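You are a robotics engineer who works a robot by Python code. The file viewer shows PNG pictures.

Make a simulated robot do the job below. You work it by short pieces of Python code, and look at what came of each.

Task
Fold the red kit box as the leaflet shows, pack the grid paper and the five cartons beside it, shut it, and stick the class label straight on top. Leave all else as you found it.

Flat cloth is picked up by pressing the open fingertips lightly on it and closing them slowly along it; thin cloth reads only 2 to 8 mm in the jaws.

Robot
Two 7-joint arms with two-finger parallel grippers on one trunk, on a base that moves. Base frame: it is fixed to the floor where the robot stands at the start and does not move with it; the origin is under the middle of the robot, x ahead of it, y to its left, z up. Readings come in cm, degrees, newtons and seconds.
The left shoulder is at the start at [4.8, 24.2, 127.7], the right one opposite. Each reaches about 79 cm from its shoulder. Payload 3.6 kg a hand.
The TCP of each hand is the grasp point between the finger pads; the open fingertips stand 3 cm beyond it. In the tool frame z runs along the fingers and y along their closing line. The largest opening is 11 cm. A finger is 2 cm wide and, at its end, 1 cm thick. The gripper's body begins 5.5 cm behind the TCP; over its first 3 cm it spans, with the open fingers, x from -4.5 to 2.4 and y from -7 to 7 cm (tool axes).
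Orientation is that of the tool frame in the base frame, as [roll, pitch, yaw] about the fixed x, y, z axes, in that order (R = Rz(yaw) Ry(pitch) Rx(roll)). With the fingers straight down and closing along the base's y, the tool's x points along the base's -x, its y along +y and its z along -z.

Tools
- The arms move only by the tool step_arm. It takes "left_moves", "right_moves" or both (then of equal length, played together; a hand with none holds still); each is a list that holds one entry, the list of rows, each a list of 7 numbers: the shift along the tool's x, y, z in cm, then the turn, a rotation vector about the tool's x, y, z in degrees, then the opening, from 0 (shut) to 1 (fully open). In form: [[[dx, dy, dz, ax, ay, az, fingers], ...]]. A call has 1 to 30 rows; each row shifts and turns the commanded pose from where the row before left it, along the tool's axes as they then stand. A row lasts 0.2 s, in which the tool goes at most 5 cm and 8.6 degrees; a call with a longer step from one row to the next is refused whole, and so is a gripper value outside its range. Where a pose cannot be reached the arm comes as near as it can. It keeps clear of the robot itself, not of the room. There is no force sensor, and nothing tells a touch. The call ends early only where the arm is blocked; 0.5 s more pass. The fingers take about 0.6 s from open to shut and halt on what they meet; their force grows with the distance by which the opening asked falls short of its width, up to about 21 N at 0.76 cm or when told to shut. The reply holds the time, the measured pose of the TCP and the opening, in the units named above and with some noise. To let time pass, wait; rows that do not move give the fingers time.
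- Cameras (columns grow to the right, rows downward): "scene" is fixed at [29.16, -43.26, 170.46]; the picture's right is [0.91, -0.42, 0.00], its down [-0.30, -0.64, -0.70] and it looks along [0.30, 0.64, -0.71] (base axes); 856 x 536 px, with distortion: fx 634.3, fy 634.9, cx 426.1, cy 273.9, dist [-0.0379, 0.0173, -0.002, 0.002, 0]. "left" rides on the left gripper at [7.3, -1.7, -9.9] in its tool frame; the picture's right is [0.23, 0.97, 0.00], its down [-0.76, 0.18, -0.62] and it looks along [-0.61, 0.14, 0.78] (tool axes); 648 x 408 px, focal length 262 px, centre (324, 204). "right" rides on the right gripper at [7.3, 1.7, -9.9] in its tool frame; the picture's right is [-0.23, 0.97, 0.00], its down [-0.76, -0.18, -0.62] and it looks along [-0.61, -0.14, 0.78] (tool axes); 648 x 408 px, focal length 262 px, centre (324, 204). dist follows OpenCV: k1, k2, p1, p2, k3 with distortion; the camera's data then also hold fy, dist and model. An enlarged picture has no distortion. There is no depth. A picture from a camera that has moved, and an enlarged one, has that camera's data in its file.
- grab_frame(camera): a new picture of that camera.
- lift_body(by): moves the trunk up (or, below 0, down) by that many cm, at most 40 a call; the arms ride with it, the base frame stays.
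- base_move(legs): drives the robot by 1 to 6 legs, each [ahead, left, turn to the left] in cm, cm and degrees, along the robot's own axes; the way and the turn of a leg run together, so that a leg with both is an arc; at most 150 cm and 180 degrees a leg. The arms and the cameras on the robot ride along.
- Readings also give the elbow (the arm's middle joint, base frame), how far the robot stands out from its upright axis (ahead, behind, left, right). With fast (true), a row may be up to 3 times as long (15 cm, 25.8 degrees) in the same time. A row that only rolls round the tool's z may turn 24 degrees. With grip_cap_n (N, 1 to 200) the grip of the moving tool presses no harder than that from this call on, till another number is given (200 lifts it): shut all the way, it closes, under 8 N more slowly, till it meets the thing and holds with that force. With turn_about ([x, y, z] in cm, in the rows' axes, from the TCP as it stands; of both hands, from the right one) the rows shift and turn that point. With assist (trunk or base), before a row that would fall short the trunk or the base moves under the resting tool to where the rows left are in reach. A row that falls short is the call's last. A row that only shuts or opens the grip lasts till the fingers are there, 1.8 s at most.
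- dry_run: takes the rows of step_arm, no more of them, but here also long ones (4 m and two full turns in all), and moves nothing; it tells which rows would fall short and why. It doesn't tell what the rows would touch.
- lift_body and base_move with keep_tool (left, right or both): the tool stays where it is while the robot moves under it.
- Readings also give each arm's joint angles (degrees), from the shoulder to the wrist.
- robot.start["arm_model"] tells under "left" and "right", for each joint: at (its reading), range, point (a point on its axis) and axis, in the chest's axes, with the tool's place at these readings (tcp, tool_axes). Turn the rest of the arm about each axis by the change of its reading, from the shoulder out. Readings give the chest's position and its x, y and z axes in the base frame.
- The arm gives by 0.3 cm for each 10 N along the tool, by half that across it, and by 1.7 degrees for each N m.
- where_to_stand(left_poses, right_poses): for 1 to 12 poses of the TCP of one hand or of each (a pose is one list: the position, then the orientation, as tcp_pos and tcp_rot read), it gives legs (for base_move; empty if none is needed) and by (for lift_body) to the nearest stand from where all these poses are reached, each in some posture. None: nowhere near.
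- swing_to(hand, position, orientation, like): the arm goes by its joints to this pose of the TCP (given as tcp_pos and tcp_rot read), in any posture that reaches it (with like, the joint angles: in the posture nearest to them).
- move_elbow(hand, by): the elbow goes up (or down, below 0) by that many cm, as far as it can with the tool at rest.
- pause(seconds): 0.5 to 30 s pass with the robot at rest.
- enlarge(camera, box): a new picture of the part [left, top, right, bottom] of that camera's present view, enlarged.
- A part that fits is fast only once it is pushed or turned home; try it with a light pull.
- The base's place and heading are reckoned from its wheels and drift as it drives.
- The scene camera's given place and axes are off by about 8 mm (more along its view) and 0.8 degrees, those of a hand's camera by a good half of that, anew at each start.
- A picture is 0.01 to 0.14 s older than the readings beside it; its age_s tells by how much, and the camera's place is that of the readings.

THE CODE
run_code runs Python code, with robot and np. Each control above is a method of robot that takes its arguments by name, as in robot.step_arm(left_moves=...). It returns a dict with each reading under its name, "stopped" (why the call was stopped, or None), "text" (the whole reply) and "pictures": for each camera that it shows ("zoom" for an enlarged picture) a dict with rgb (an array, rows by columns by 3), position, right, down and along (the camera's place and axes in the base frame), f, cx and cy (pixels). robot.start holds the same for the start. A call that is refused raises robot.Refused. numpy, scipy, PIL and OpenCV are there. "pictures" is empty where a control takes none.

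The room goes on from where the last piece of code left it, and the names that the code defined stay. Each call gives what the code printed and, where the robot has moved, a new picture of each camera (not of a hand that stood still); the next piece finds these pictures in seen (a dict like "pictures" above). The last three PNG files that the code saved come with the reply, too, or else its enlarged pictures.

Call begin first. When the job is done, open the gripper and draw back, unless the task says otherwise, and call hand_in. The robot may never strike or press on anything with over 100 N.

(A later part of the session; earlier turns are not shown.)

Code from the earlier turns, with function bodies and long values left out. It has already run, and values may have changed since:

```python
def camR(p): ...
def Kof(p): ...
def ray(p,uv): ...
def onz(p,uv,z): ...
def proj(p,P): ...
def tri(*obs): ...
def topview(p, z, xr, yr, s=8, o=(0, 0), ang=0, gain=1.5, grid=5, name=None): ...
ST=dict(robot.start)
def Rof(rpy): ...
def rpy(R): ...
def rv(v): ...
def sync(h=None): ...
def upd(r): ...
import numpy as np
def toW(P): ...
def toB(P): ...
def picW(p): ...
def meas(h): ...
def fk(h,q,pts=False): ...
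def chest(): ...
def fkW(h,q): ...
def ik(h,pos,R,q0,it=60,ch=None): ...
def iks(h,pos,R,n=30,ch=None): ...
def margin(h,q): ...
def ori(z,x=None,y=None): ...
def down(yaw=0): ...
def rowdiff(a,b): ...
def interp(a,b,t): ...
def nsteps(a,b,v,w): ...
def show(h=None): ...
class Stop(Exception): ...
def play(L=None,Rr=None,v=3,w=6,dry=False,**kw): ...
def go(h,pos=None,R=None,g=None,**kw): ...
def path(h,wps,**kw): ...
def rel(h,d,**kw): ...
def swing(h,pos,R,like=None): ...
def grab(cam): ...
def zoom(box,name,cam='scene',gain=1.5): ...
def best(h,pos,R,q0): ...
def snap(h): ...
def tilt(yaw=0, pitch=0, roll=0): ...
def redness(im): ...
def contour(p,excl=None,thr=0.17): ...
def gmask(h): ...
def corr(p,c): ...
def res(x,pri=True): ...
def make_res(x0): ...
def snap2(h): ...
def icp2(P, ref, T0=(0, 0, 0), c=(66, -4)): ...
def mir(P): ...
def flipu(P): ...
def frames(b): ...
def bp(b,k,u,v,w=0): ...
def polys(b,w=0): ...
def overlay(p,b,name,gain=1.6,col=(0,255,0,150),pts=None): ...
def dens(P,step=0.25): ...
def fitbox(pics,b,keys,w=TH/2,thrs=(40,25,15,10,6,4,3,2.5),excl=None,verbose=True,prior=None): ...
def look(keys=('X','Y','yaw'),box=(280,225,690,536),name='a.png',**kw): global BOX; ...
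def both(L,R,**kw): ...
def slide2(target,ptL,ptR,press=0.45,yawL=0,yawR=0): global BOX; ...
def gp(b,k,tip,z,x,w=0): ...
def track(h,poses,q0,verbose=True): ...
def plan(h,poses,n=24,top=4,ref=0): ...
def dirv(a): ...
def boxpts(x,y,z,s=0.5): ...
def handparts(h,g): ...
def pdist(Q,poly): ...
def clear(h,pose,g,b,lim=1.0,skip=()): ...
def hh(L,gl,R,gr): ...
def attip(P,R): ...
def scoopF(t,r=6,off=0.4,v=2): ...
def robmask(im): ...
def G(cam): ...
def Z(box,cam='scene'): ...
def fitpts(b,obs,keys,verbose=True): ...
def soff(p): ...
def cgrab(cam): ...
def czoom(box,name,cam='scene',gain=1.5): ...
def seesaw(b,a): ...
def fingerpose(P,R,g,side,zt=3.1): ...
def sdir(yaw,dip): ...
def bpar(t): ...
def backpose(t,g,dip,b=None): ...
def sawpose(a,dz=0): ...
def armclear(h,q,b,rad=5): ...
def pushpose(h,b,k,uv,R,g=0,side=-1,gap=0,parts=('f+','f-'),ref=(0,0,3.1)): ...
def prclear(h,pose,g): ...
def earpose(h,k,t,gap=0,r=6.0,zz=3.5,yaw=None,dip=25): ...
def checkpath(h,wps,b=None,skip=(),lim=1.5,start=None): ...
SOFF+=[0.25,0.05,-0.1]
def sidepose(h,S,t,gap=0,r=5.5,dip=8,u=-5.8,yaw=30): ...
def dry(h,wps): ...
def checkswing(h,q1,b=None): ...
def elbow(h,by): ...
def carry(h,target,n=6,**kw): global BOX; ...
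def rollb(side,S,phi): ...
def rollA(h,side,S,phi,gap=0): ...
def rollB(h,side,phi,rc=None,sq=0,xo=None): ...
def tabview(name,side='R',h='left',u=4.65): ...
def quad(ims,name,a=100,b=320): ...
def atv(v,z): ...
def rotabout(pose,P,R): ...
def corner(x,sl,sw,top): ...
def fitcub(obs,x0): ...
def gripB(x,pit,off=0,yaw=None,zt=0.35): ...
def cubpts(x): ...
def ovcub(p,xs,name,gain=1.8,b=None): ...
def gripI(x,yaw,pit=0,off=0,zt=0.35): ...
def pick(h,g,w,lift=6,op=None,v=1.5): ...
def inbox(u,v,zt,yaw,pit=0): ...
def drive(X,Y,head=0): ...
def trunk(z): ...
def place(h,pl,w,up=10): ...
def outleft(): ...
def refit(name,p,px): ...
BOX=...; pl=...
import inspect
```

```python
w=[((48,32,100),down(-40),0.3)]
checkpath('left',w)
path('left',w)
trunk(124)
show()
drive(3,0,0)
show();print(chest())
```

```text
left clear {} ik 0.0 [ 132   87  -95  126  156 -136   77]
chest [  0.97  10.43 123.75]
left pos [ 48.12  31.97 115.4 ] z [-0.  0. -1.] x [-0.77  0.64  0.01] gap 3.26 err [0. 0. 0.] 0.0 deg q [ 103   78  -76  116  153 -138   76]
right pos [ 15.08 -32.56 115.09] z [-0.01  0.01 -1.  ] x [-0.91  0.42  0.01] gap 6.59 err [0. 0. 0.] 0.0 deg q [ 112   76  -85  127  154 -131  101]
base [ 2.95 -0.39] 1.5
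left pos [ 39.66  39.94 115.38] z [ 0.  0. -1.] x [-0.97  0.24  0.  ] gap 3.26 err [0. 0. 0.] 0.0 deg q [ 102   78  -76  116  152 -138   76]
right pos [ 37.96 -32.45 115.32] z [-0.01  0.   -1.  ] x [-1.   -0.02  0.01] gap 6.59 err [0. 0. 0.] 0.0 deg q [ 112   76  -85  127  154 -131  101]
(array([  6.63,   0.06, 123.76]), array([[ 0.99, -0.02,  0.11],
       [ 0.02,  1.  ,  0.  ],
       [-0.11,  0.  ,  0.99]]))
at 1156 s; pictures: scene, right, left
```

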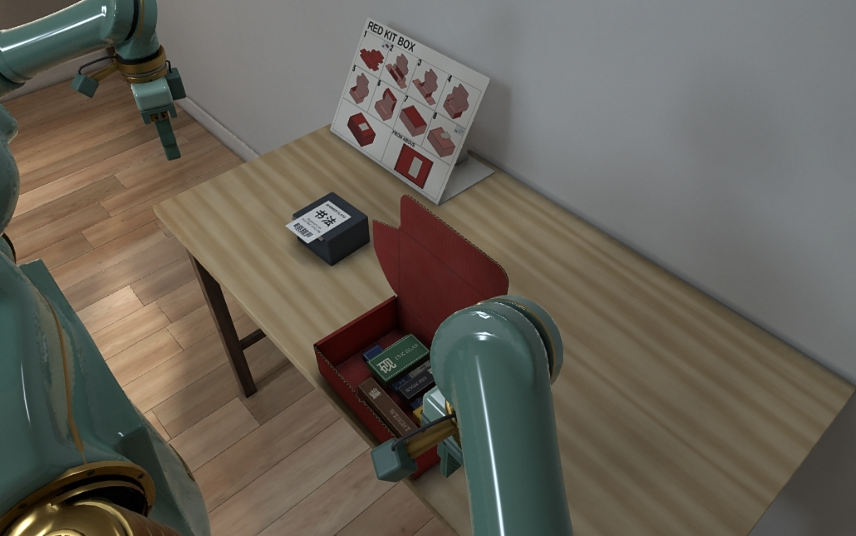

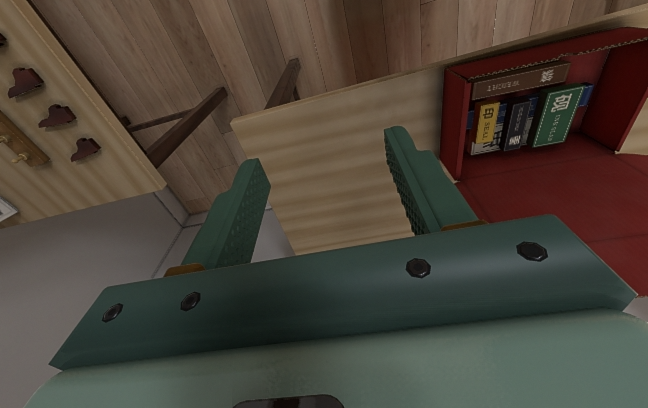

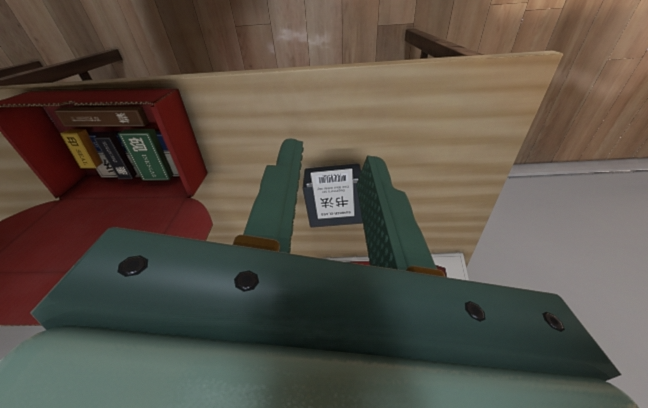

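```python
def tuckgrip(h,b,v=6,s=5.0,roll=30,cam=1):
    sg=1 if h=='left' else -1
    Rp,t=frames(b)['T'];P=Rp@np.array([34.2+s,sg*v,0])+t
    eu,ev=Rp[:,0],Rp[:,1];c,s_=np.cos(np.radians(roll)),np.sin(np.radians(roll))
    z=-eu*c-sg*ev*s_;x=cam*(sg*ev*c-eu*s_)   # cam=1 outboard
    return P,ori(z,x=x)
def dustR(h,dip=38,yaw=90,x=(-1,0,0)):
    sg=1 if h=='left' else -1
    return ori(sdir(-sg*yaw,dip),x=np.array(x,float))
def dustposes(h,b,ths,R,a=10.5,s=5.3):
    sg=1 if h=='left' else -1;k='DL' if h=='left' else 'DR'
    return [pushpose(h,dict(b,**{k:t}),k,(17.13+a,sg*(12.35+s)),R) for t in ths]
for h in ('left','right'):
    for cam in (1,-1):
        print(h,'tuck cam',cam)
        plan(h,[tuckgrip(h,dict(BOX,T=t),cam=cam) for t in range(0,111,10)],top=2)
for x in ((-1,0,0),(0,0,1),(0,0,-1)):
    print('dust',x)
    plan('left',dustposes('left',BOX,range(0,116,15),dustR('left',x=x)),top=2)
```

```text
left tuck cam 1
m 25 [  78    2  -37   46  107 -120  -20] [ 39  17 -35 107  48 -71 -44] [ 20  11 -31  90  -7  10 -80] elbow [ 38.43  24.34 115.99] [17.99 29.   94.25]
m 10 [ 100   10 -102   46  154  -86  -39] [  92   35 -105  107   28  -41   16] [ 55  31 -87  90 -69 -51  51] elbow [ 39.12  27.82 125.1 ] [ 29.14  38.31 105.17]
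left tuck cam -1
m 2 [ 102   10 -109   46  159  -83  138] [ 70  36 -78 107  40 -50 170] [ 15  -2 -16  90 -74  22 149] elbow [ 39.08  27.55 126.11] [15.57 22.74 93.2 ]
right tuck cam 1
m 15 [  67   -6   -3   59   93 -149   -4] [ 27  -1 -14 113  44 -85 -59] [  16   12  -27   96   16    8 -103] elbow [ 37.58 -19.93 111.05] [ 16.92 -29.23  93.65]
m 8 [  67  -12    8   59   86 -156   -4] [ 26  -4 -11 113  43 -87 -62] [  16   13  -28   96   21    8 -109] elbow [ 37.22 -17.36 111.35] [ 17.08 -29.52  93.74]
right tuck cam -1
m 3 [  75   12  -41   59  113 -118  168] [ 39  25 -37 113  44 -71 147] [ 13   8 -22  96 -33   9 120] elbow [ 38.79 -28.17 114.25] [ 15.89 -26.99  93.1 ]
m 2 [ 90  21 -78  59 132 -92 157] [ 60  39 -66 113  39 -59 170] [ 10  -2 -12  96 -78  20 151] elbow [ 39.39 -31.85 120.91] [ 14.32 -22.08  92.72]
dust (-1, 0, 0)
m 18 [  89   18 -127   26  -28   89  137] [  98   32 -127   62  -24   65  148] [  99   31 -127   70  -23   55  154] elbow [ 37.72  32.62 118.06] [ 35.55  39.24 123.31]
m 2 [  90   -1  135   26  -47 -110    4] [ 101  -14  136   62  -44 -113  -13] [ 103  -21  137   70  -42 -111  -16] elbow [ 38.83  26.73 118.38] [ 38.16  15.85 125.3 ]
dust (0, 0, 1)
m 9 [  85   12 -136   11  -22  100 -139] [ 101   30 -135   62  -16   64 -127] [ 103   29 -135   70  -13   55 -122] elbow [ 37.92  29.41 115.73] [ 36.06  38.22 124.74]
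m 9 [  79   13  -68   11  -91  103 -135] [  67   35  -62   62  -89   85 -104] [ 65  34 -62  70 -91  80 -95] elbow [ 37.92  29.41 115.73] [ 31.69  40.1  110.48]
dust (0, 0, -1)
m 9 [ 80  13 -77  11 -81 102  45] [ 71  36 -72  62 -80  81  76] [ 70  36 -72  70 -81  74  85] elbow [ 37.92  29.41 115.73] [ 32.21  40.8  112.45]
m 9 [  84   13 -118   11  -40  100   43] [  93   35 -116   62  -36   66   64] [  94   34 -116   70  -35   57   71] elbow [ 37.92  29.41 115.73] [ 34.86  40.28 121.26]
at 1156 s; pictures: none, as the robot has not moved
```

```python
drive(10,0,1.5)
trunk(120)
for h in ('left','right'):
    print(h,'tuck')
    plan(h,[tuckgrip(h,dict(BOX,T=t),cam=1) for t in range(0,111,10)],top=3)
for yaw in (90,70):
  for x in ((-1,0,0),(0,0,1),(0,0,-1),(-1,0,1)):
    print('dust',yaw,x)
    plan('left',dustposes('left',BOX,range(0,116,15),dustR('left',yaw=yaw,x=x)),top=2)
```

```text
base [9.74 0.5 ] 1.4
chest [ 14.76   0.44 120.15]
left tuck
m 15 [ 109   24 -103   80  145  -75  -25] [ 101   39 -108  127   32  -57   28] [  72   36 -110  113  -45  -75   46] elbow [ 45.    35.61 125.18] [ 39.41  41.29 107.15]
m 2 [  65    1  -22   80  125 -157   23] [  23   -9  -16  127   47 -103  -55] [   9   13  -30  113   22   -2 -108] elbow [ 43.94  24.53 105.48] [19.32 30.17 89.23]
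m 2 [  65   -1  -20   80  127 -162   27] [  23  -10  -16  127   47 -103  -55] [   9   13  -30  113   22   -2 -108] elbow [ 43.8   23.78 105.24] [19.32 30.17 89.23]
right tuck
m 9 [ 85  32 -66  88 127 -99  -1] [ 60  44 -64 133  42 -76   3] [ 33  40 -66 117 -62 -48  22] elbow [ 45.19 -37.18 115.13] [ 29.82 -41.57  97.42]
m 4 [  63   10  -23   88  128 -153   27] [  21   -6  -13  133   47 -104  -51] [  3  12 -24 117  10  -3 -98] elbow [ 44.33 -27.31 104.45] [ 17.52 -29.09  89.04]
dust 90 (-1, 0, 0)
m 37 [  49   19  -11   75  122 -127   66] [  40   22  -11   93  124 -124   73] [  38   19  -13   98  119 -122   77] elbow [37.52 34.92 99.45] [33.15 34.53 95.53]
m 25 [  48   13   -2   75  120 -138   71] [  39   16   -3   93  125 -136   80] [  36   12   -6   98  120 -134   83] elbow [37.89 32.02 98.6 ] [33.18 31.02 94.4 ]
dust 90 (0, 0, 1)
m 45 [  62   38  -49   73 -101   93  -98] [  53   45  -45   93 -101   87  -86] [  52   42  -46   98 -104   83  -78] elbow [ 37.98  42.54 106.34] [ 34.41  44.31 103.75]
m 13 [  50   19  -12   73 -147  125 -114] [  39   20   -8   93 -147  128 -106] [  37   16  -10   98 -150  126 -101] elbow [37.95 34.94 99.92] [33.14 33.18 95.02]
dust 90 (0, 0, -1)
m 45 [ 77  44 -77  73 -75  77  81] [ 74  52 -76  93 -76  68  93] [ 74  50 -77  98 -79  62 102] elbow [ 38.86  44.69 111.94] [ 36.18  47.19 111.44]
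m 45 [ 74  43 -71  73 -80  80  82] [ 69  51 -69  93 -81  71  94] [ 69  49 -70  98 -84  66 103] elbow [ 38.64  44.42 110.73] [ 35.78  46.88 109.85]
dust 90 (-1, 0, 1)
m 33 [  57   34  -39   74  130 -100   90] [ 49  41 -37  93 128 -93  96] [ 48  38 -39  98 122 -89 101] elbow [ 37.59  41.3  104.28] [ 34.07  43.06 101.99]
m 25 [ 67  41 -58  74 139 -86  82] [ 61  49 -58  93 134 -77  87] [ 61  47 -60  98 128 -73  92] elbow [ 38.03  43.77 108.23] [ 35.2   46.09 107.32]
dust 70 (-1, 0, 0)
m 3 [-59 144  29  91  16  33 135] [-55 137  29 108  19  20 134] [-58 138  35 113  23  10 136] elbow [ 40.63  42.61 127.63] [ 38.94  44.65 127.76]
m 3 [  53   43  -43   91 -107   73 -169] [  44   50  -40  108 -109   68 -158] [  45   46  -43  113 -117   67 -148] elbow [ 34.08  45.08 104.35] [ 31.12  46.2  102.81]
dust 70 (0, 0, 1)
m 25 [  94   51 -106   90  -54   39  -74] [ 100   58 -114  108  -61   28  -60] [ 106   52 -122  113  -68   18  -43] elbow [ 37.32  47.63 117.83] [ 36.61  48.32 121.3 ]
m 20 [  92   51 -103   90  144  -40  128] [  97   59 -111  108  131  -30  137] [ 103   53 -119  113  118  -20  149] elbow [ 37.12  47.74 117.13] [ 36.36  48.56 120.57]
dust 70 (0, 0, -1)
m 30 [  55   44  -46   90 -104   71  114] [  46   51  -43  108 -107   66  126] [  47   48  -46  113 -115   65  136] elbow [ 34.48  45.24 105.04] [ 31.29  46.75 103.68]
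m 30 [ 64  49 -61  90 121 -61 -32] [ 60  57 -62 108 112 -53 -23] [ 61  54 -65 113 102 -51 -12] elbow [ 35.06  46.83 108.45] [ 32.64  48.73 108.55]
dust 70 (-1, 0, 1)
m 30 [  65   49  -63   90  -90   60 -123] [  61   58  -64  109  -95   52 -109] [  61   54  -66  113 -104   50  -97] elbow [ 35.2   47.01 109.03] [ 32.61  48.88 108.83]
m 30 [  57   45  -50   90 -101   68 -124] [  49   53  -48  109 -104   62 -111] [  50   50  -51  113 -112   61 -101] elbow [ 34.65  45.75 106.01] [ 31.54  47.49 104.98]
at 1158 s; pictures: scene, right, left
```

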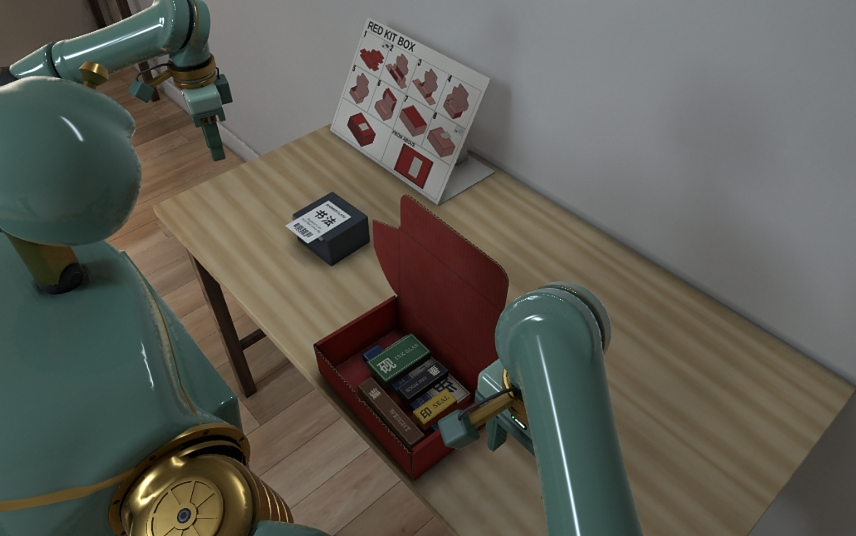

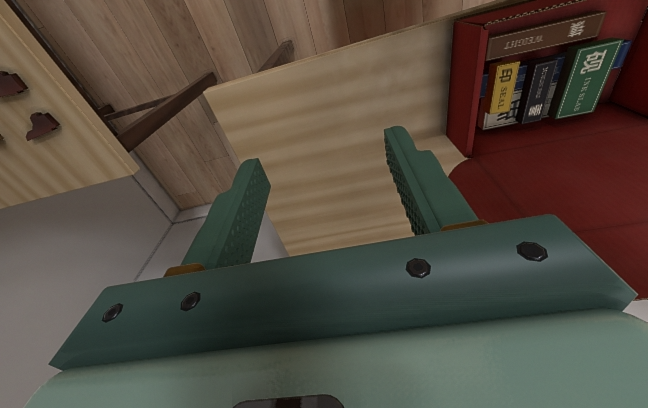

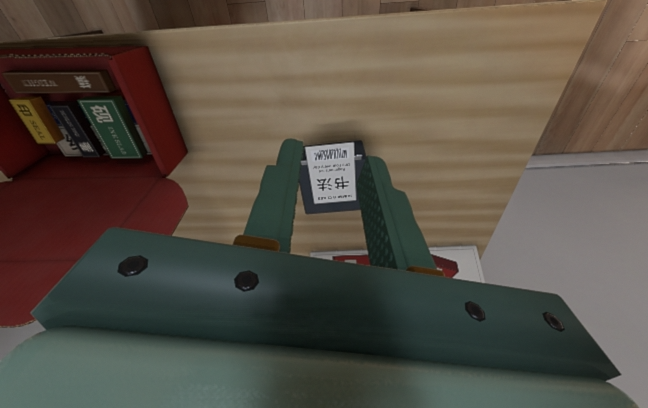

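```python
PL=((50,30,107),tilt(-50,35));PR=((50,-31,107),tilt(50,35))
qL=best('left',PL[0],PL[1],np.array([65,45,-60,100,120,-90,60.]))
qR=best('right',PR[0],PR[1],np.array([65,45,-60,100,120,-90,60.]))
checkswing('left',qL);checkswing('right',qR)
```

```text
left ik [ 56  85 -41 131 118 -74  13] 0.0 elbow [ 20.18  55.69 118.55]
right ik [ 54  96 -43 131 121 -65   4] 0.01 elbow [ 18.58 -54.89 122.41]
swing {'printer': 20.7, 'hand': 52.3} mid [ 46.93  37.51 109.63] [ 47.74  34.79 108.03] [ 48.85  32.3  107.13]
swing {'printer': 64.1, 'hand': 58.4} mid [ 45.13 -30.58 109.29] [ 46.16 -29.97 107.8 ] [ 47.9  -30.23 107.06]
at 1158 s; pictures: none, as the robot has not moved
```

```python
PL=((56,29,103),tilt(-72,38));PR=((56,-30,103),tilt(72,38))
qL=best('left',PL[0],PL[1],np.array([65,45,-60,100,120,-90,60.]))
qR=best('right',PR[0],PR[1],np.array([65,45,-60,100,120,-90,60.]))
checkswing('left',qL);checkswing('right',qR)
swing('left',PL[0],PL[1],qL);swing('right',PR[0],PR[1],qR)
both([(None,None,1.0)],[(None,None,1.0)])
show()
pL=G('left');pR=G('right')
b=fitbox([pL,pR],BOX,['X','Y','yaw','B','Lid'],w=0,thrs=(15,10,6,4,3,2.5))
overlay(pL,b,'o1.png');overlay(pR,b,'o2.png')
```

```text
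left ik [ 52  66 -37 109 127 -89 -13] 0.01 elbow [ 27.17  52.69 111.33]
right ik [ 48  74 -35 110 131 -84 -19] 0.01 elbow [ 26.34 -53.05 113.72]
swing {'printer': 17.0, 'hand': 53.8} mid [ 48.87  37.04 109.69] [ 51.22  33.72 107.43] [ 53.62  30.89 105.21]
swing {'printer': 62.1, 'hand': 57.6} mid [ 47.23 -30.03 109.72] [ 49.89 -28.76 107.73] [ 52.92 -28.61 105.56]
left pos [ 56.    29.11 102.98] z [ 0.19 -0.59 -0.79] x [-0.24  0.75 -0.62] gap 3.26 err [-0.    0.11 -0.02] 0.3 deg q [ 53  66 -38 110 128 -89 -14]
right pos [ 56.   -29.96 103.04] z [ 0.18  0.59 -0.79] x [-0.24 -0.75 -0.62] gap 6.59 err [-0.    0.04  0.04] 0.5 deg q [ 49  75 -36 110 131 -84 -20]
left pos [ 55.86  28.93 103.  ] z [ 0.19 -0.59 -0.79] x [-0.24  0.75 -0.62] gap 10.98 err [-0.14 -0.07  0.  ] 0.1 deg q [ 53  66 -38 110 128 -89 -14]
right pos [ 56.01 -29.95 103.03] z [ 0.18  0.59 -0.79] x [-0.24 -0.75 -0.62] gap 11.01 err [0.01 0.05 0.03] 0.5 deg q [ 49  75 -36 110 131 -84 -20]
{'X': 53.63, 'Y': 0.64, 'yaw': -0.05, 'B': 87.49, 'Lid': 0.68} res 0.58 used [0.73, 0.63]
at 1164 s; pictures: scene, right, left, o1.png, o2.png
```

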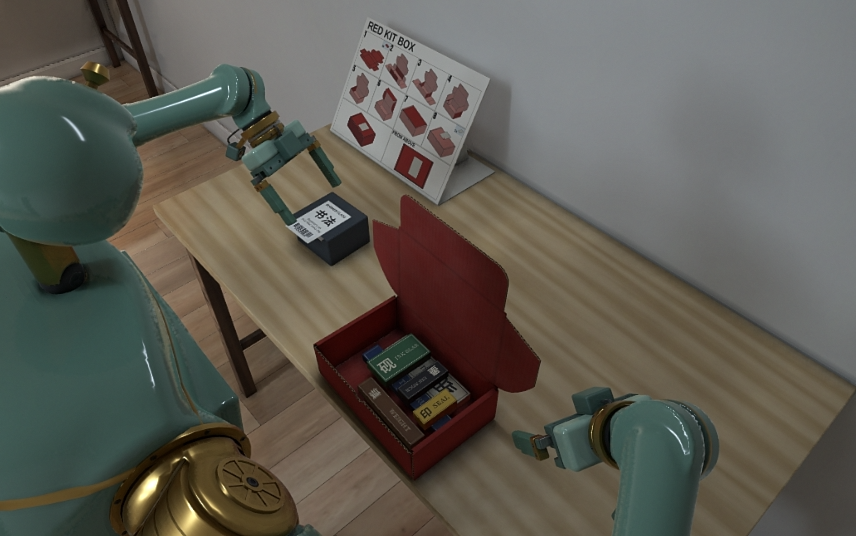

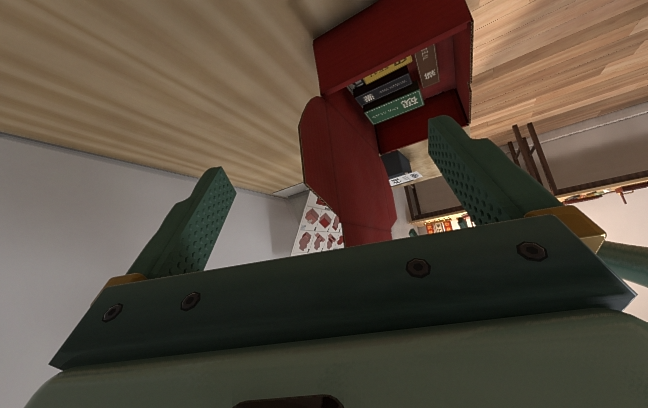

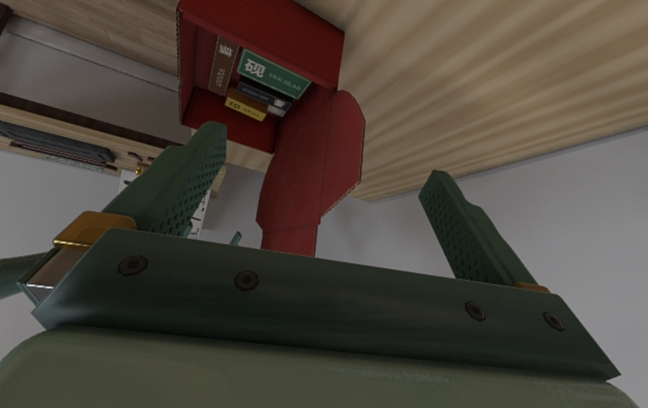

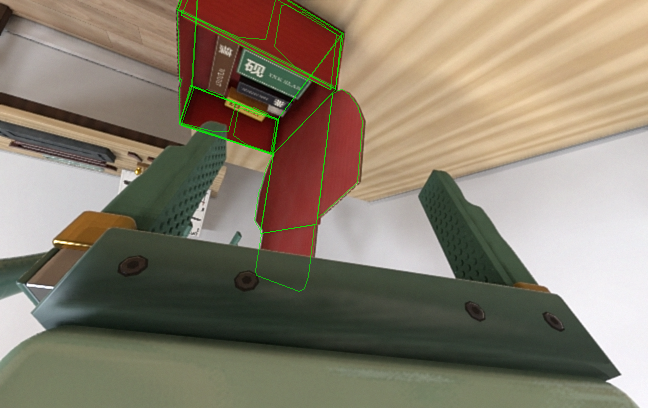

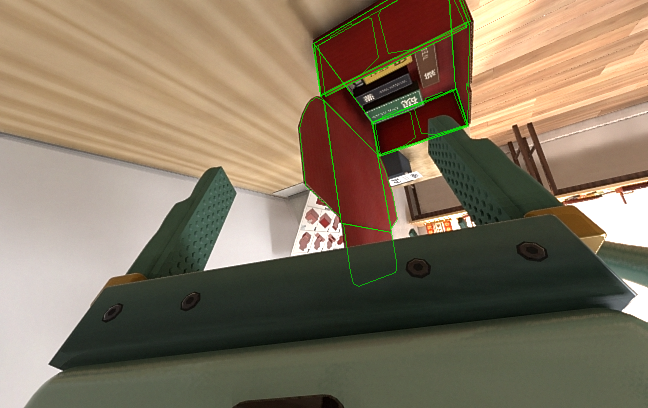

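```python
BOX=b
ps=Z([300,180,560,490])
bs=fitbox([ps],dict(BOX,X=53.0,Y=-1.0,yaw=-2.0),['X','Y','yaw','B','Lid'],w=0,thrs=(15,10,6,4,3,2.5))
_soff0=soff if '_soff0' not in globals() else _soff0
SREG=[np.eye(3),np.zeros(3)]
def soff(p):
    p=dict(_soff0(p));R,t=SREG
    p['position']=R@np.array(p['position'])+t
    for k in('right','down','along'): p[k]=R@np.array(p[k])
    return p
def rereg(bs,bh):
    R=rv([0,0,bh['yaw']-bs['yaw']]);t=np.array([bh['X'],bh['Y'],0])-R@np.array([bs['X'],bs['Y'],0])
    SREG[1]=R@SREG[1]+t;SREG[0]=R@SREG[0]
rereg(bs,BOX)
ps=Z([300,180,560,490]);fitbox([ps],BOX,['X','Y','yaw','B','Lid','DL','DR','T'],w=0,thrs=(10,6,4,3,2.5))
overlay(ps,BOX,'o1.png')
p=czoom([270,30,400,160],'z1.png','left',2.0)
overlay(p,BOX,'o2.png',gain=2)
```

```text
{'X': 52.99, 'Y': -0.99, 'yaw': -2.08, 'B': 86.32, 'Lid': 1.29} res 0.46 used [0.71]
{'X': 53.62, 'Y': 0.62, 'yaw': 0.05, 'B': 85.78, 'Lid': 1.93, 'DL': 0.33, 'DR': 1.4, 'T': 0.17} res 0.39 used [0.7]
at 1164 s; pictures: o1.png, z1.png, o2.png
```

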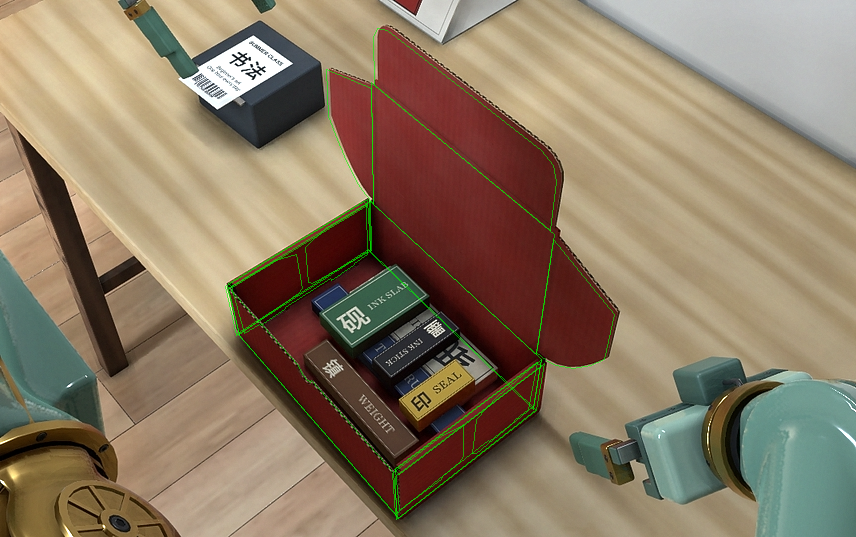

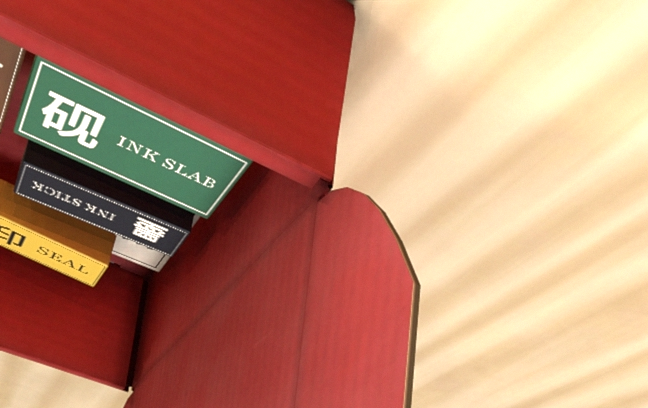

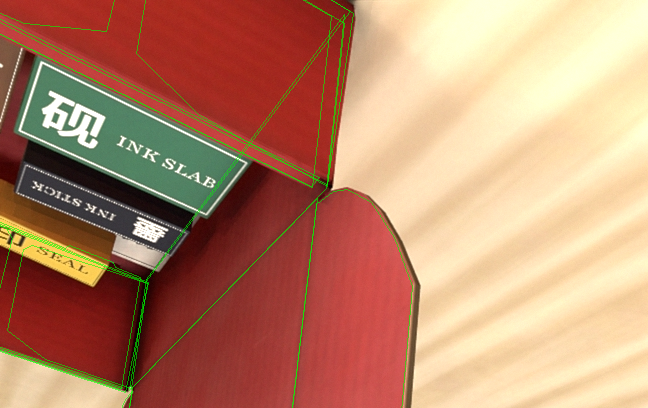

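```python
BOX.update(B=87.0,Lid=0.8,DL=0,DR=0,T=0)
gR=tuckgrip('right',BOX);preR=(gR[0]-gR[1][:,2]*9,gR[1])
wR=[((58,-22,113),gR[1],0.4),(preR[0],preR[1],0.4),(gR[0],gR[1],0.4)]
print(gR[0]);checkpath('right',wR)
RD=dustR('left',dip=38,yaw=90,x=(-1,0,0.6))
DP=dustposes('left',BOX,range(0,116,10),RD)
print([np.round(p[0],1).tolist() for p in DP])
wL=[((62,30,102),RD,0),(DP[0][0]+[2.5,6,3],RD,0),(DP[0][0]+[1.5,0,0],RD,0)]
checkpath('left',wL)
for t,p in zip(range(0,116,10),DP): print(t,clear('left',p,0,dict(BOX,DL=t),1.5),round(hh(p,0,gR,0),1))
```

```text
[ 63.66  -5.36 106.5 ]
right clear {'body:T': 1.2} ik 0.0 [  79   26  -55   86  125 -110    3]
[[64.7, 20.7, 96.8], [63.6, 20.9, 96.8], [62.6, 20.8, 96.9], [61.5, 20.6, 96.9], [60.6, 20.1, 97.0], [59.8, 19.6, 97.0], [59.2, 19.0, 97.0], [58.6, 18.2, 97.0], [58.2, 17.3, 97.0], [57.9, 16.3, 97.1], [57.9, 15.3, 97.1], [58.0, 14.4, 97.1]]
left clear {'f+:DL': 1.4} ik 0.0 [ 70  42 -63  70 143 -87  65]
0 {'f+:DL': 0.1, 'f-:DL': 0.5} 22.1
10 {'f+:DL': 0.1, 'f-:DL': 0.4} 22.2
20 {'f+:DL': 0.1, 'f-:DL': 0.3} 22.1
30 {'f+:DL': 0.1, 'f-:DL': 0.1} 21.9
40 {'f+:DL': 0.1, 'f-:DL': 0.1} 21.6
50 {'f+:DL': 0.2, 'f-:DL': 0.1} 21.2
60 {'f+:DL': 0.4, 'f-:DL': 0.1} 20.8
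70 {'f+:DL': 0.5, 'f-:DL': 0.1} 20.2
80 {'f+:DL': 0.6, 'f-:DL': 0.1} 19.5
90 {'f+:DL': 0.6, 'f-:DL': 0.1} 18.7
100 {'f+:DL': 0.7, 'f-:DL': 0.1} 17.8
110 {'f+:DL': 0.7, 'f-:DL': 0.1} 17.0
at 1164 s; pictures: none, as the robot has not moved
```

```python
path('right',wR)
go('right',None,None,0.0)
path('left',wL)
show()
ps=Z([300,180,560,490]);overlay(ps,BOX,'o1.png')
```

```text
left pos [66.16 20.77 96.89] z [ 0.   -0.79 -0.62] x [-0.91 -0.26  0.33] gap 0.0 err [-0.02  0.05  0.1 ] 0.4 deg q [ 70  41 -62  70 143 -87  65]
right pos [ 63.61  -5.35 106.48] z [-0.04  0.5  -0.86] x [-0.02 -0.87 -0.5 ] gap 0.26 err [-0.05  0.01 -0.02] 0.2 deg q [  79   26  -55   86  125 -110    3]
at 1173 s; pictures: scene, right, left, o1.png
```

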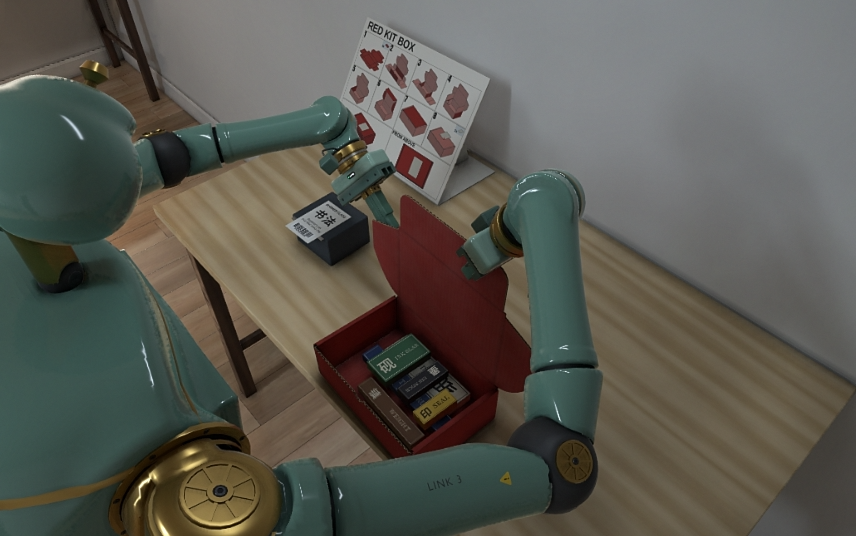

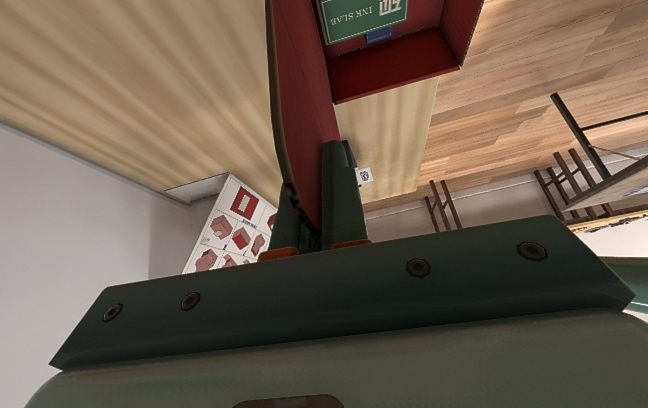

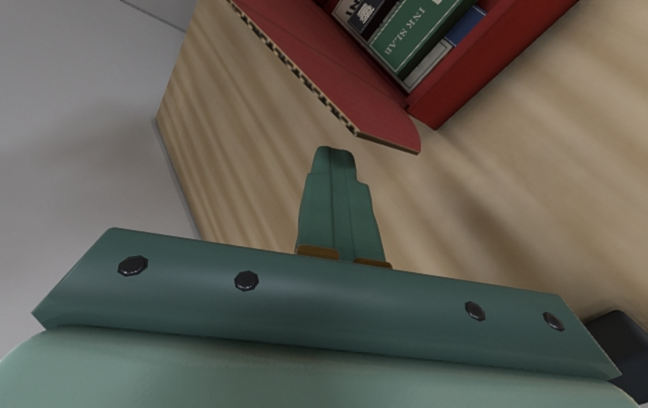

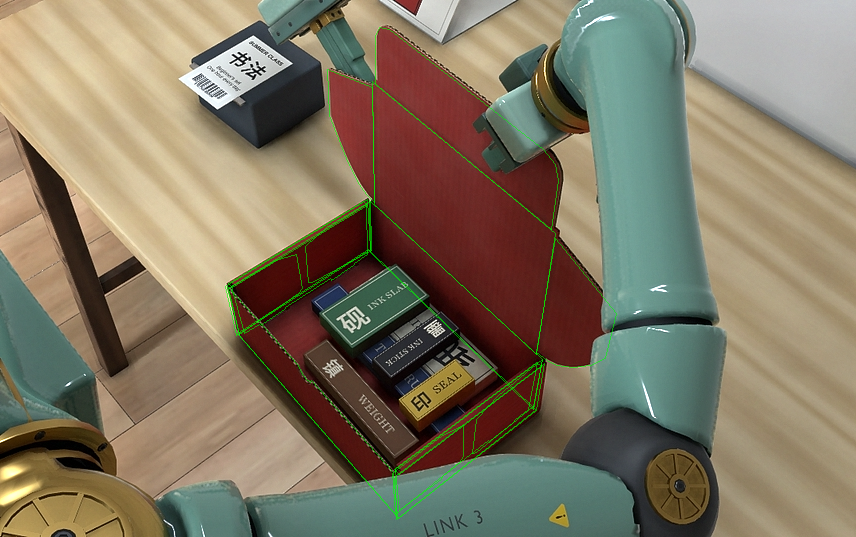

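```python
path('left',[(p[0],p[1],0) for p in DP[:7]],v=1.0)
show()
ps=Z([300,180,560,490]);pL=G('left')
b=fitbox([ps,pL],dict(BOX,DL=58),['X','Y','yaw','B','Lid','DL','T'],w=0,thrs=(20,12,6,4,3,2.5))
overlay(ps,b,'o1.png');overlay(pL,b,'o2.png')
```

```text
left pos [59.04 19.1  97.08] z [ 0.   -0.79 -0.62] x [-0.91 -0.26  0.33] gap 0.0 err [-0.14  0.11  0.07] 0.3 deg q [ 63  52 -61  94 137 -76  71]
right pos [ 63.43  -5.33 106.55] z [-0.04  0.5  -0.87] x [-0.02 -0.87 -0.5 ] gap 0.24 err [-0.22  0.04  0.05] 0.7 deg q [  79   26  -55   86  126 -111    3]
{'X': 53.4, 'Y': 0.39, 'yaw': 0.66, 'B': 88.65, 'Lid': 0.03, 'DL': 51.27, 'T': 0.56} res 0.59 used [0.42, 0.73]
at 1176 s; pictures: scene, left, o1.png, o2.png
```

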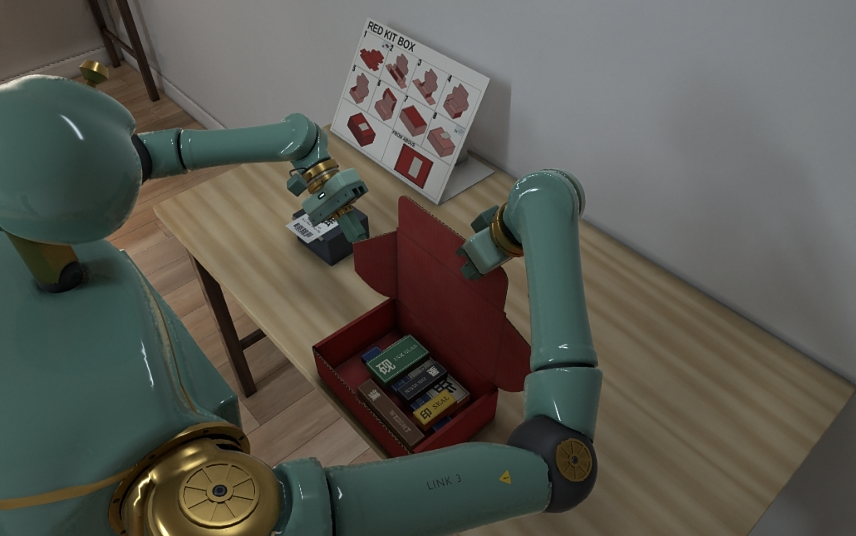

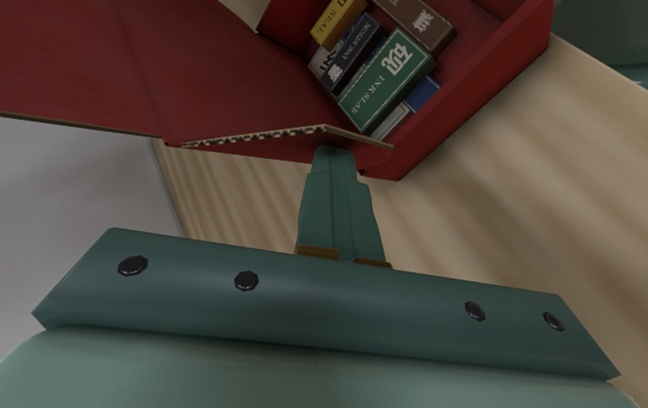

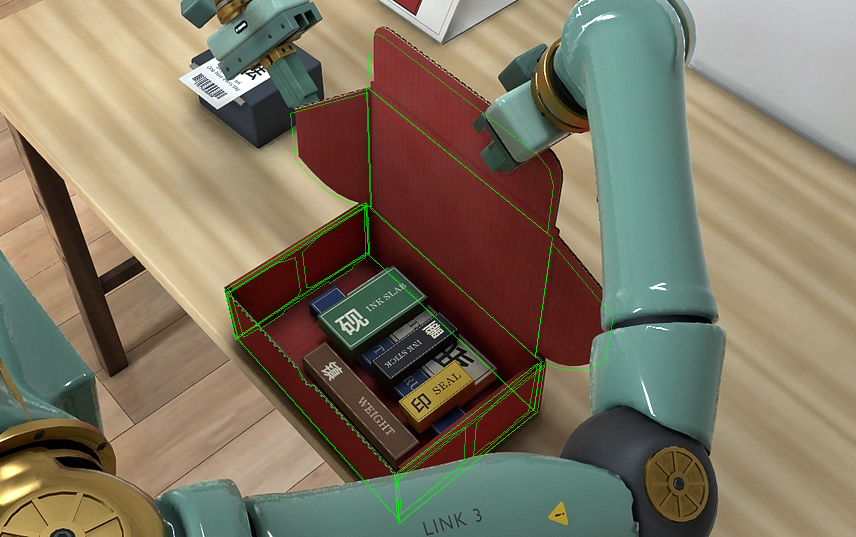

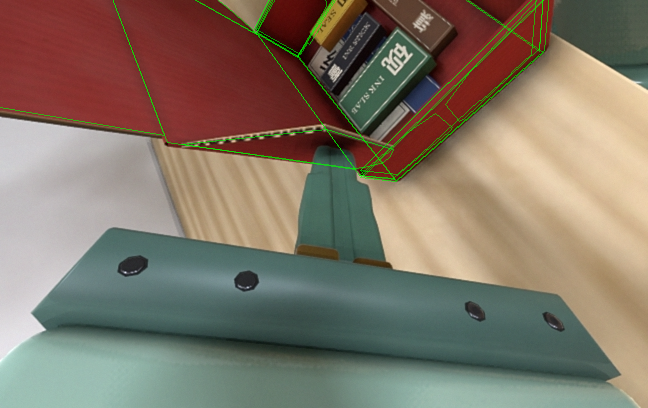

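```python
BOX.update(b)
DP=dustposes('left',BOX,[60,70,80,90,100,105],RD,s=5.6)
path('left',[(p[0],p[1],0) for p in DP],v=1.0)
show()
ps=Z([300,180,560,490]);pL=G('left')
b=fitbox([pL],dict(BOX,DL=100),['X','Y','yaw','Lid','DL'],w=0,thrs=(20,12,6,4,3,2.5))
b2=fitbox([ps],dict(BOX,DL=100),['X','Y','yaw','Lid','DL'],w=0,thrs=(20,12,6,4,3,2.5))
overlay(ps,b2,'o1.png');overlay(pL,b,'o2.png')
```

```text
left pos [56.73 14.49 97.02] z [ 0.   -0.79 -0.62] x [-0.91 -0.26  0.33] gap 0.0 err [-0.13  0.    0.03] 0.2 deg q [ 62  51 -63 102 129 -69  77]
right pos [ 63.65  -5.32 106.41] z [-0.04  0.5  -0.87] x [-0.02 -0.87 -0.5 ] gap 0.24 err [-0.01  0.04 -0.09] 0.7 deg q [  79   26  -55   86  125 -111    3]
{'X': 53.38, 'Y': 0.44, 'yaw': 1.5, 'Lid': -0.38, 'DL': 106.76} res 0.24 used [0.57]
{'X': 53.39, 'Y': 0.45, 'yaw': 1.06, 'Lid': -2.18, 'DL': 104.72} res 0.62 used [0.63]
at 1178 s; pictures: scene, left, o1.png, o2.png
```

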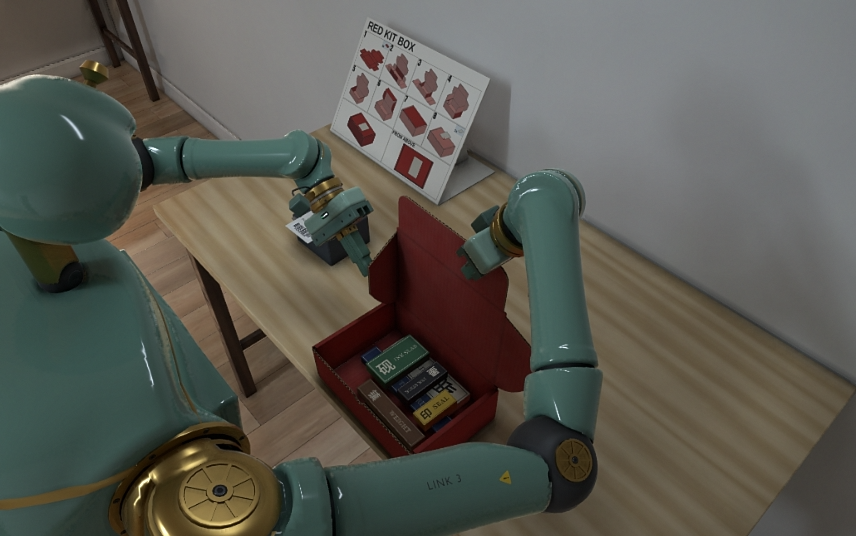

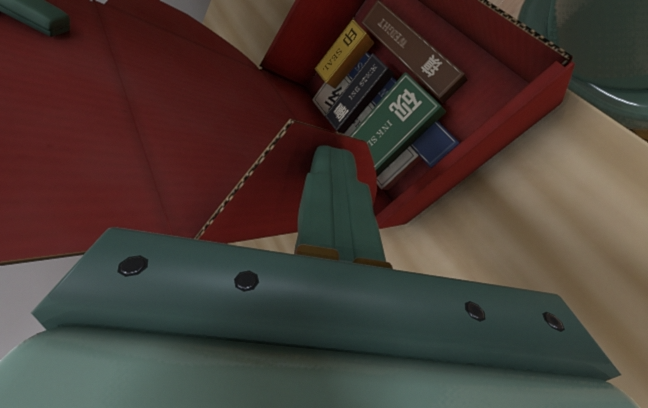

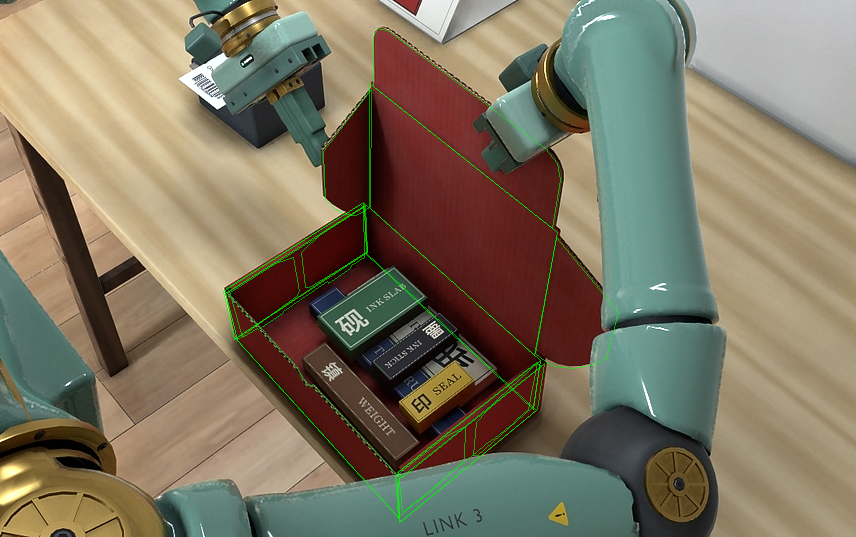

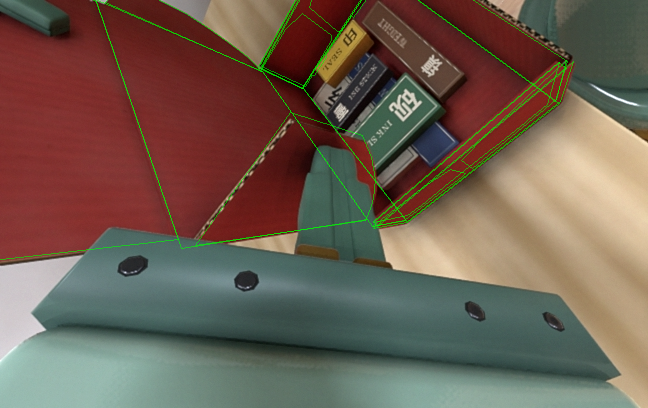

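```python
BOX.update(b2)
DP=dustposes('left',BOX,[111],RD,s=5.6)
path('left',[(p[0],p[1],0) for p in DP],v=0.6)
robot.pause(seconds=25)
ps=Z([300,180,560,490]);b2=fitbox([ps],dict(BOX,DL=110),['X','Y','yaw','Lid','DL'],w=0,thrs=(12,6,4,3,2.5))
DP=dustposes('left',BOX,[100,90,80,72],RD,s=5.6)
path('left',[(p[0],p[1],0) for p in DP]+[(DP[-1][0]+[0,3,2],RD,0)],v=1.0)
robot.pause(seconds=3)
ps=Z([300,180,560,490]);pL=G('left')
b2=fitbox([ps],dict(BOX,DL=88),['X','Y','yaw','Lid','DL'],w=0,thrs=(20,12,6,4,3,2.5))
b=fitbox([pL],b2,['X','Y','yaw','Lid','DL'],w=0,thrs=(12,6,4,3,2.5))
overlay(ps,b2,'o1.png');overlay(pL,b,'o2.png')
```

```text
{'X': 53.46, 'Y': 0.45, 'yaw': 0.18, 'Lid': -2.29, 'DL': 108.65} res 0.62 used [0.6]
{'X': 53.47, 'Y': 0.51, 'yaw': 0.22, 'Lid': -2.27, 'DL': 85.75} res 0.65 used [0.61]
{'X': 53.42, 'Y': 0.46, 'yaw': 0.42, 'Lid': -0.69, 'DL': 81.5} res 0.47 used [0.79]
at 1210 s; pictures: scene, left, o1.png, o2.png
```

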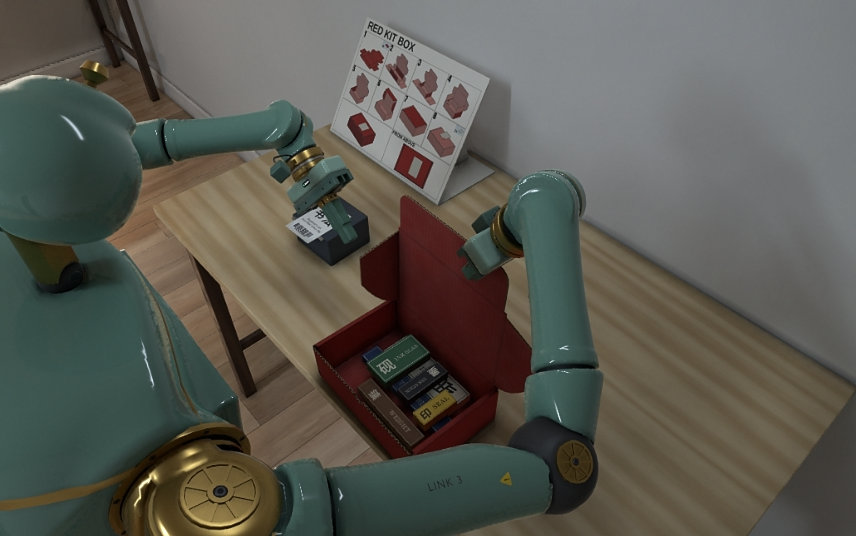

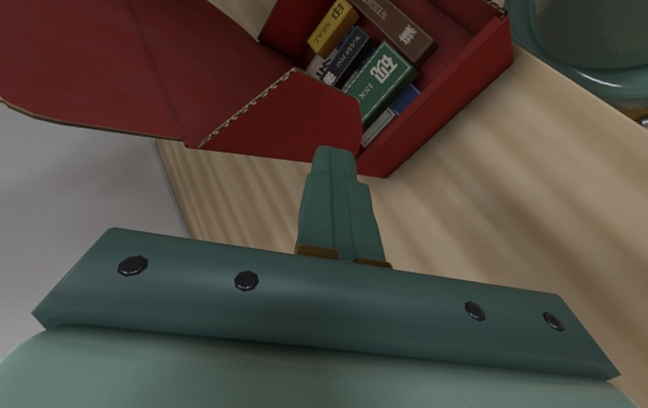

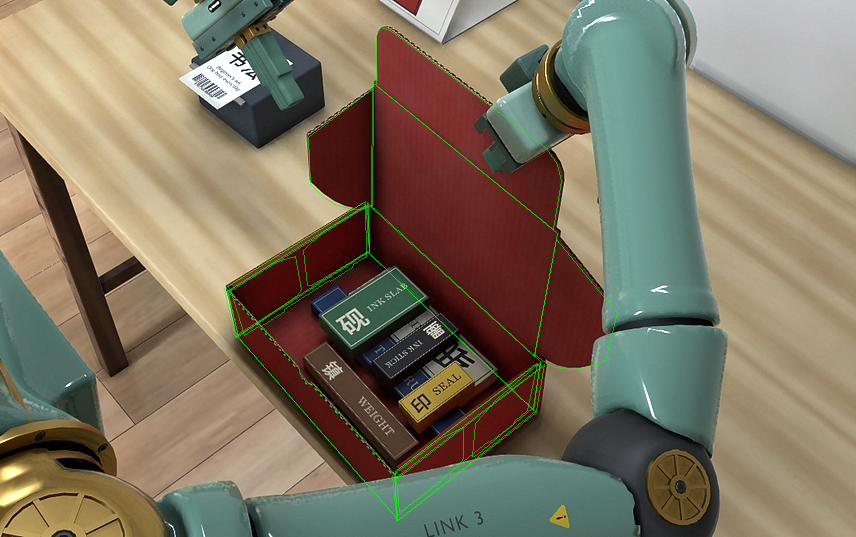

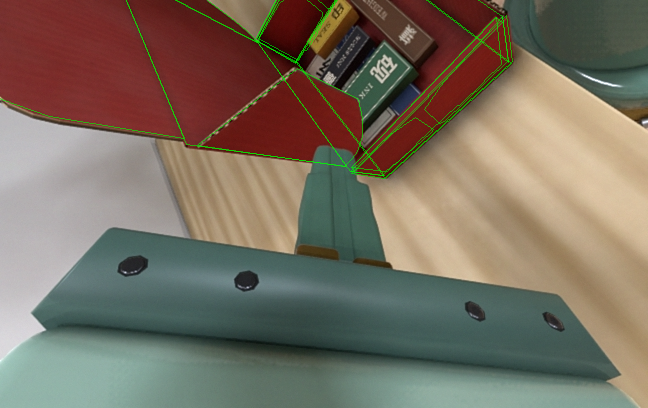

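```python
BOX.update(X=53.45,Y=0.48,yaw=0.3,Lid=-1.5)
def fold_dust(h,R,ths,back,hold=25):
    DP=dustposes(h,BOX,ths,R,s=5.6);sg=1 if h=='left' else -1;k='DL' if h=='left' else 'DR'
    path(h,[(p[0],p[1],0) for p in DP],v=1.0)
    robot.pause(seconds=hold)
    ph=G(h);fitbox([ph],dict(BOX,**{k:ths[-1]-3}),['Y','Lid',k],w=0,thrs=(12,6,4,3,2.5))
    DP=dustposes(h,BOX,back,R,s=5.6)
    path(h,[(p[0],p[1],0) for p in DP]+[(DP[-1][0]+[0,3*sg,2],R,0)],v=1.0)
    robot.pause(seconds=3)
    ps=Z([300,180,560,490]);ph=G(h)
    b2=fitbox([ps],dict(BOX,**{k:88}),['X','Y','yaw','Lid',k],w=0,thrs=(20,12,6,4,3,2.5))
    b=fitbox([ph],dict(BOX,**{k:88}),['X','Y','yaw','Lid',k],w=0,thrs=(12,6,4,3,2.5))
    overlay(ps,b2,'o1.png');overlay(ph,b,'o2.png');return b,b2
b,b2=fold_dust('left',RD,[75,85,95,105,112,117],[105,95,85,72])
```

```text
{'Y': 0.5, 'Lid': -0.09, 'DL': 116.34} res 0.47 used [0.5]
{'X': 53.48, 'Y': 0.55, 'yaw': 0.23, 'Lid': -2.24, 'DL': 91.15} res 0.66 used [0.61]
{'X': 53.41, 'Y': 0.43, 'yaw': 0.24, 'Lid': -0.68, 'DL': 88.63} res 0.45 used [0.77]
at 1244 s; pictures: scene, o1.png, o2.png
```

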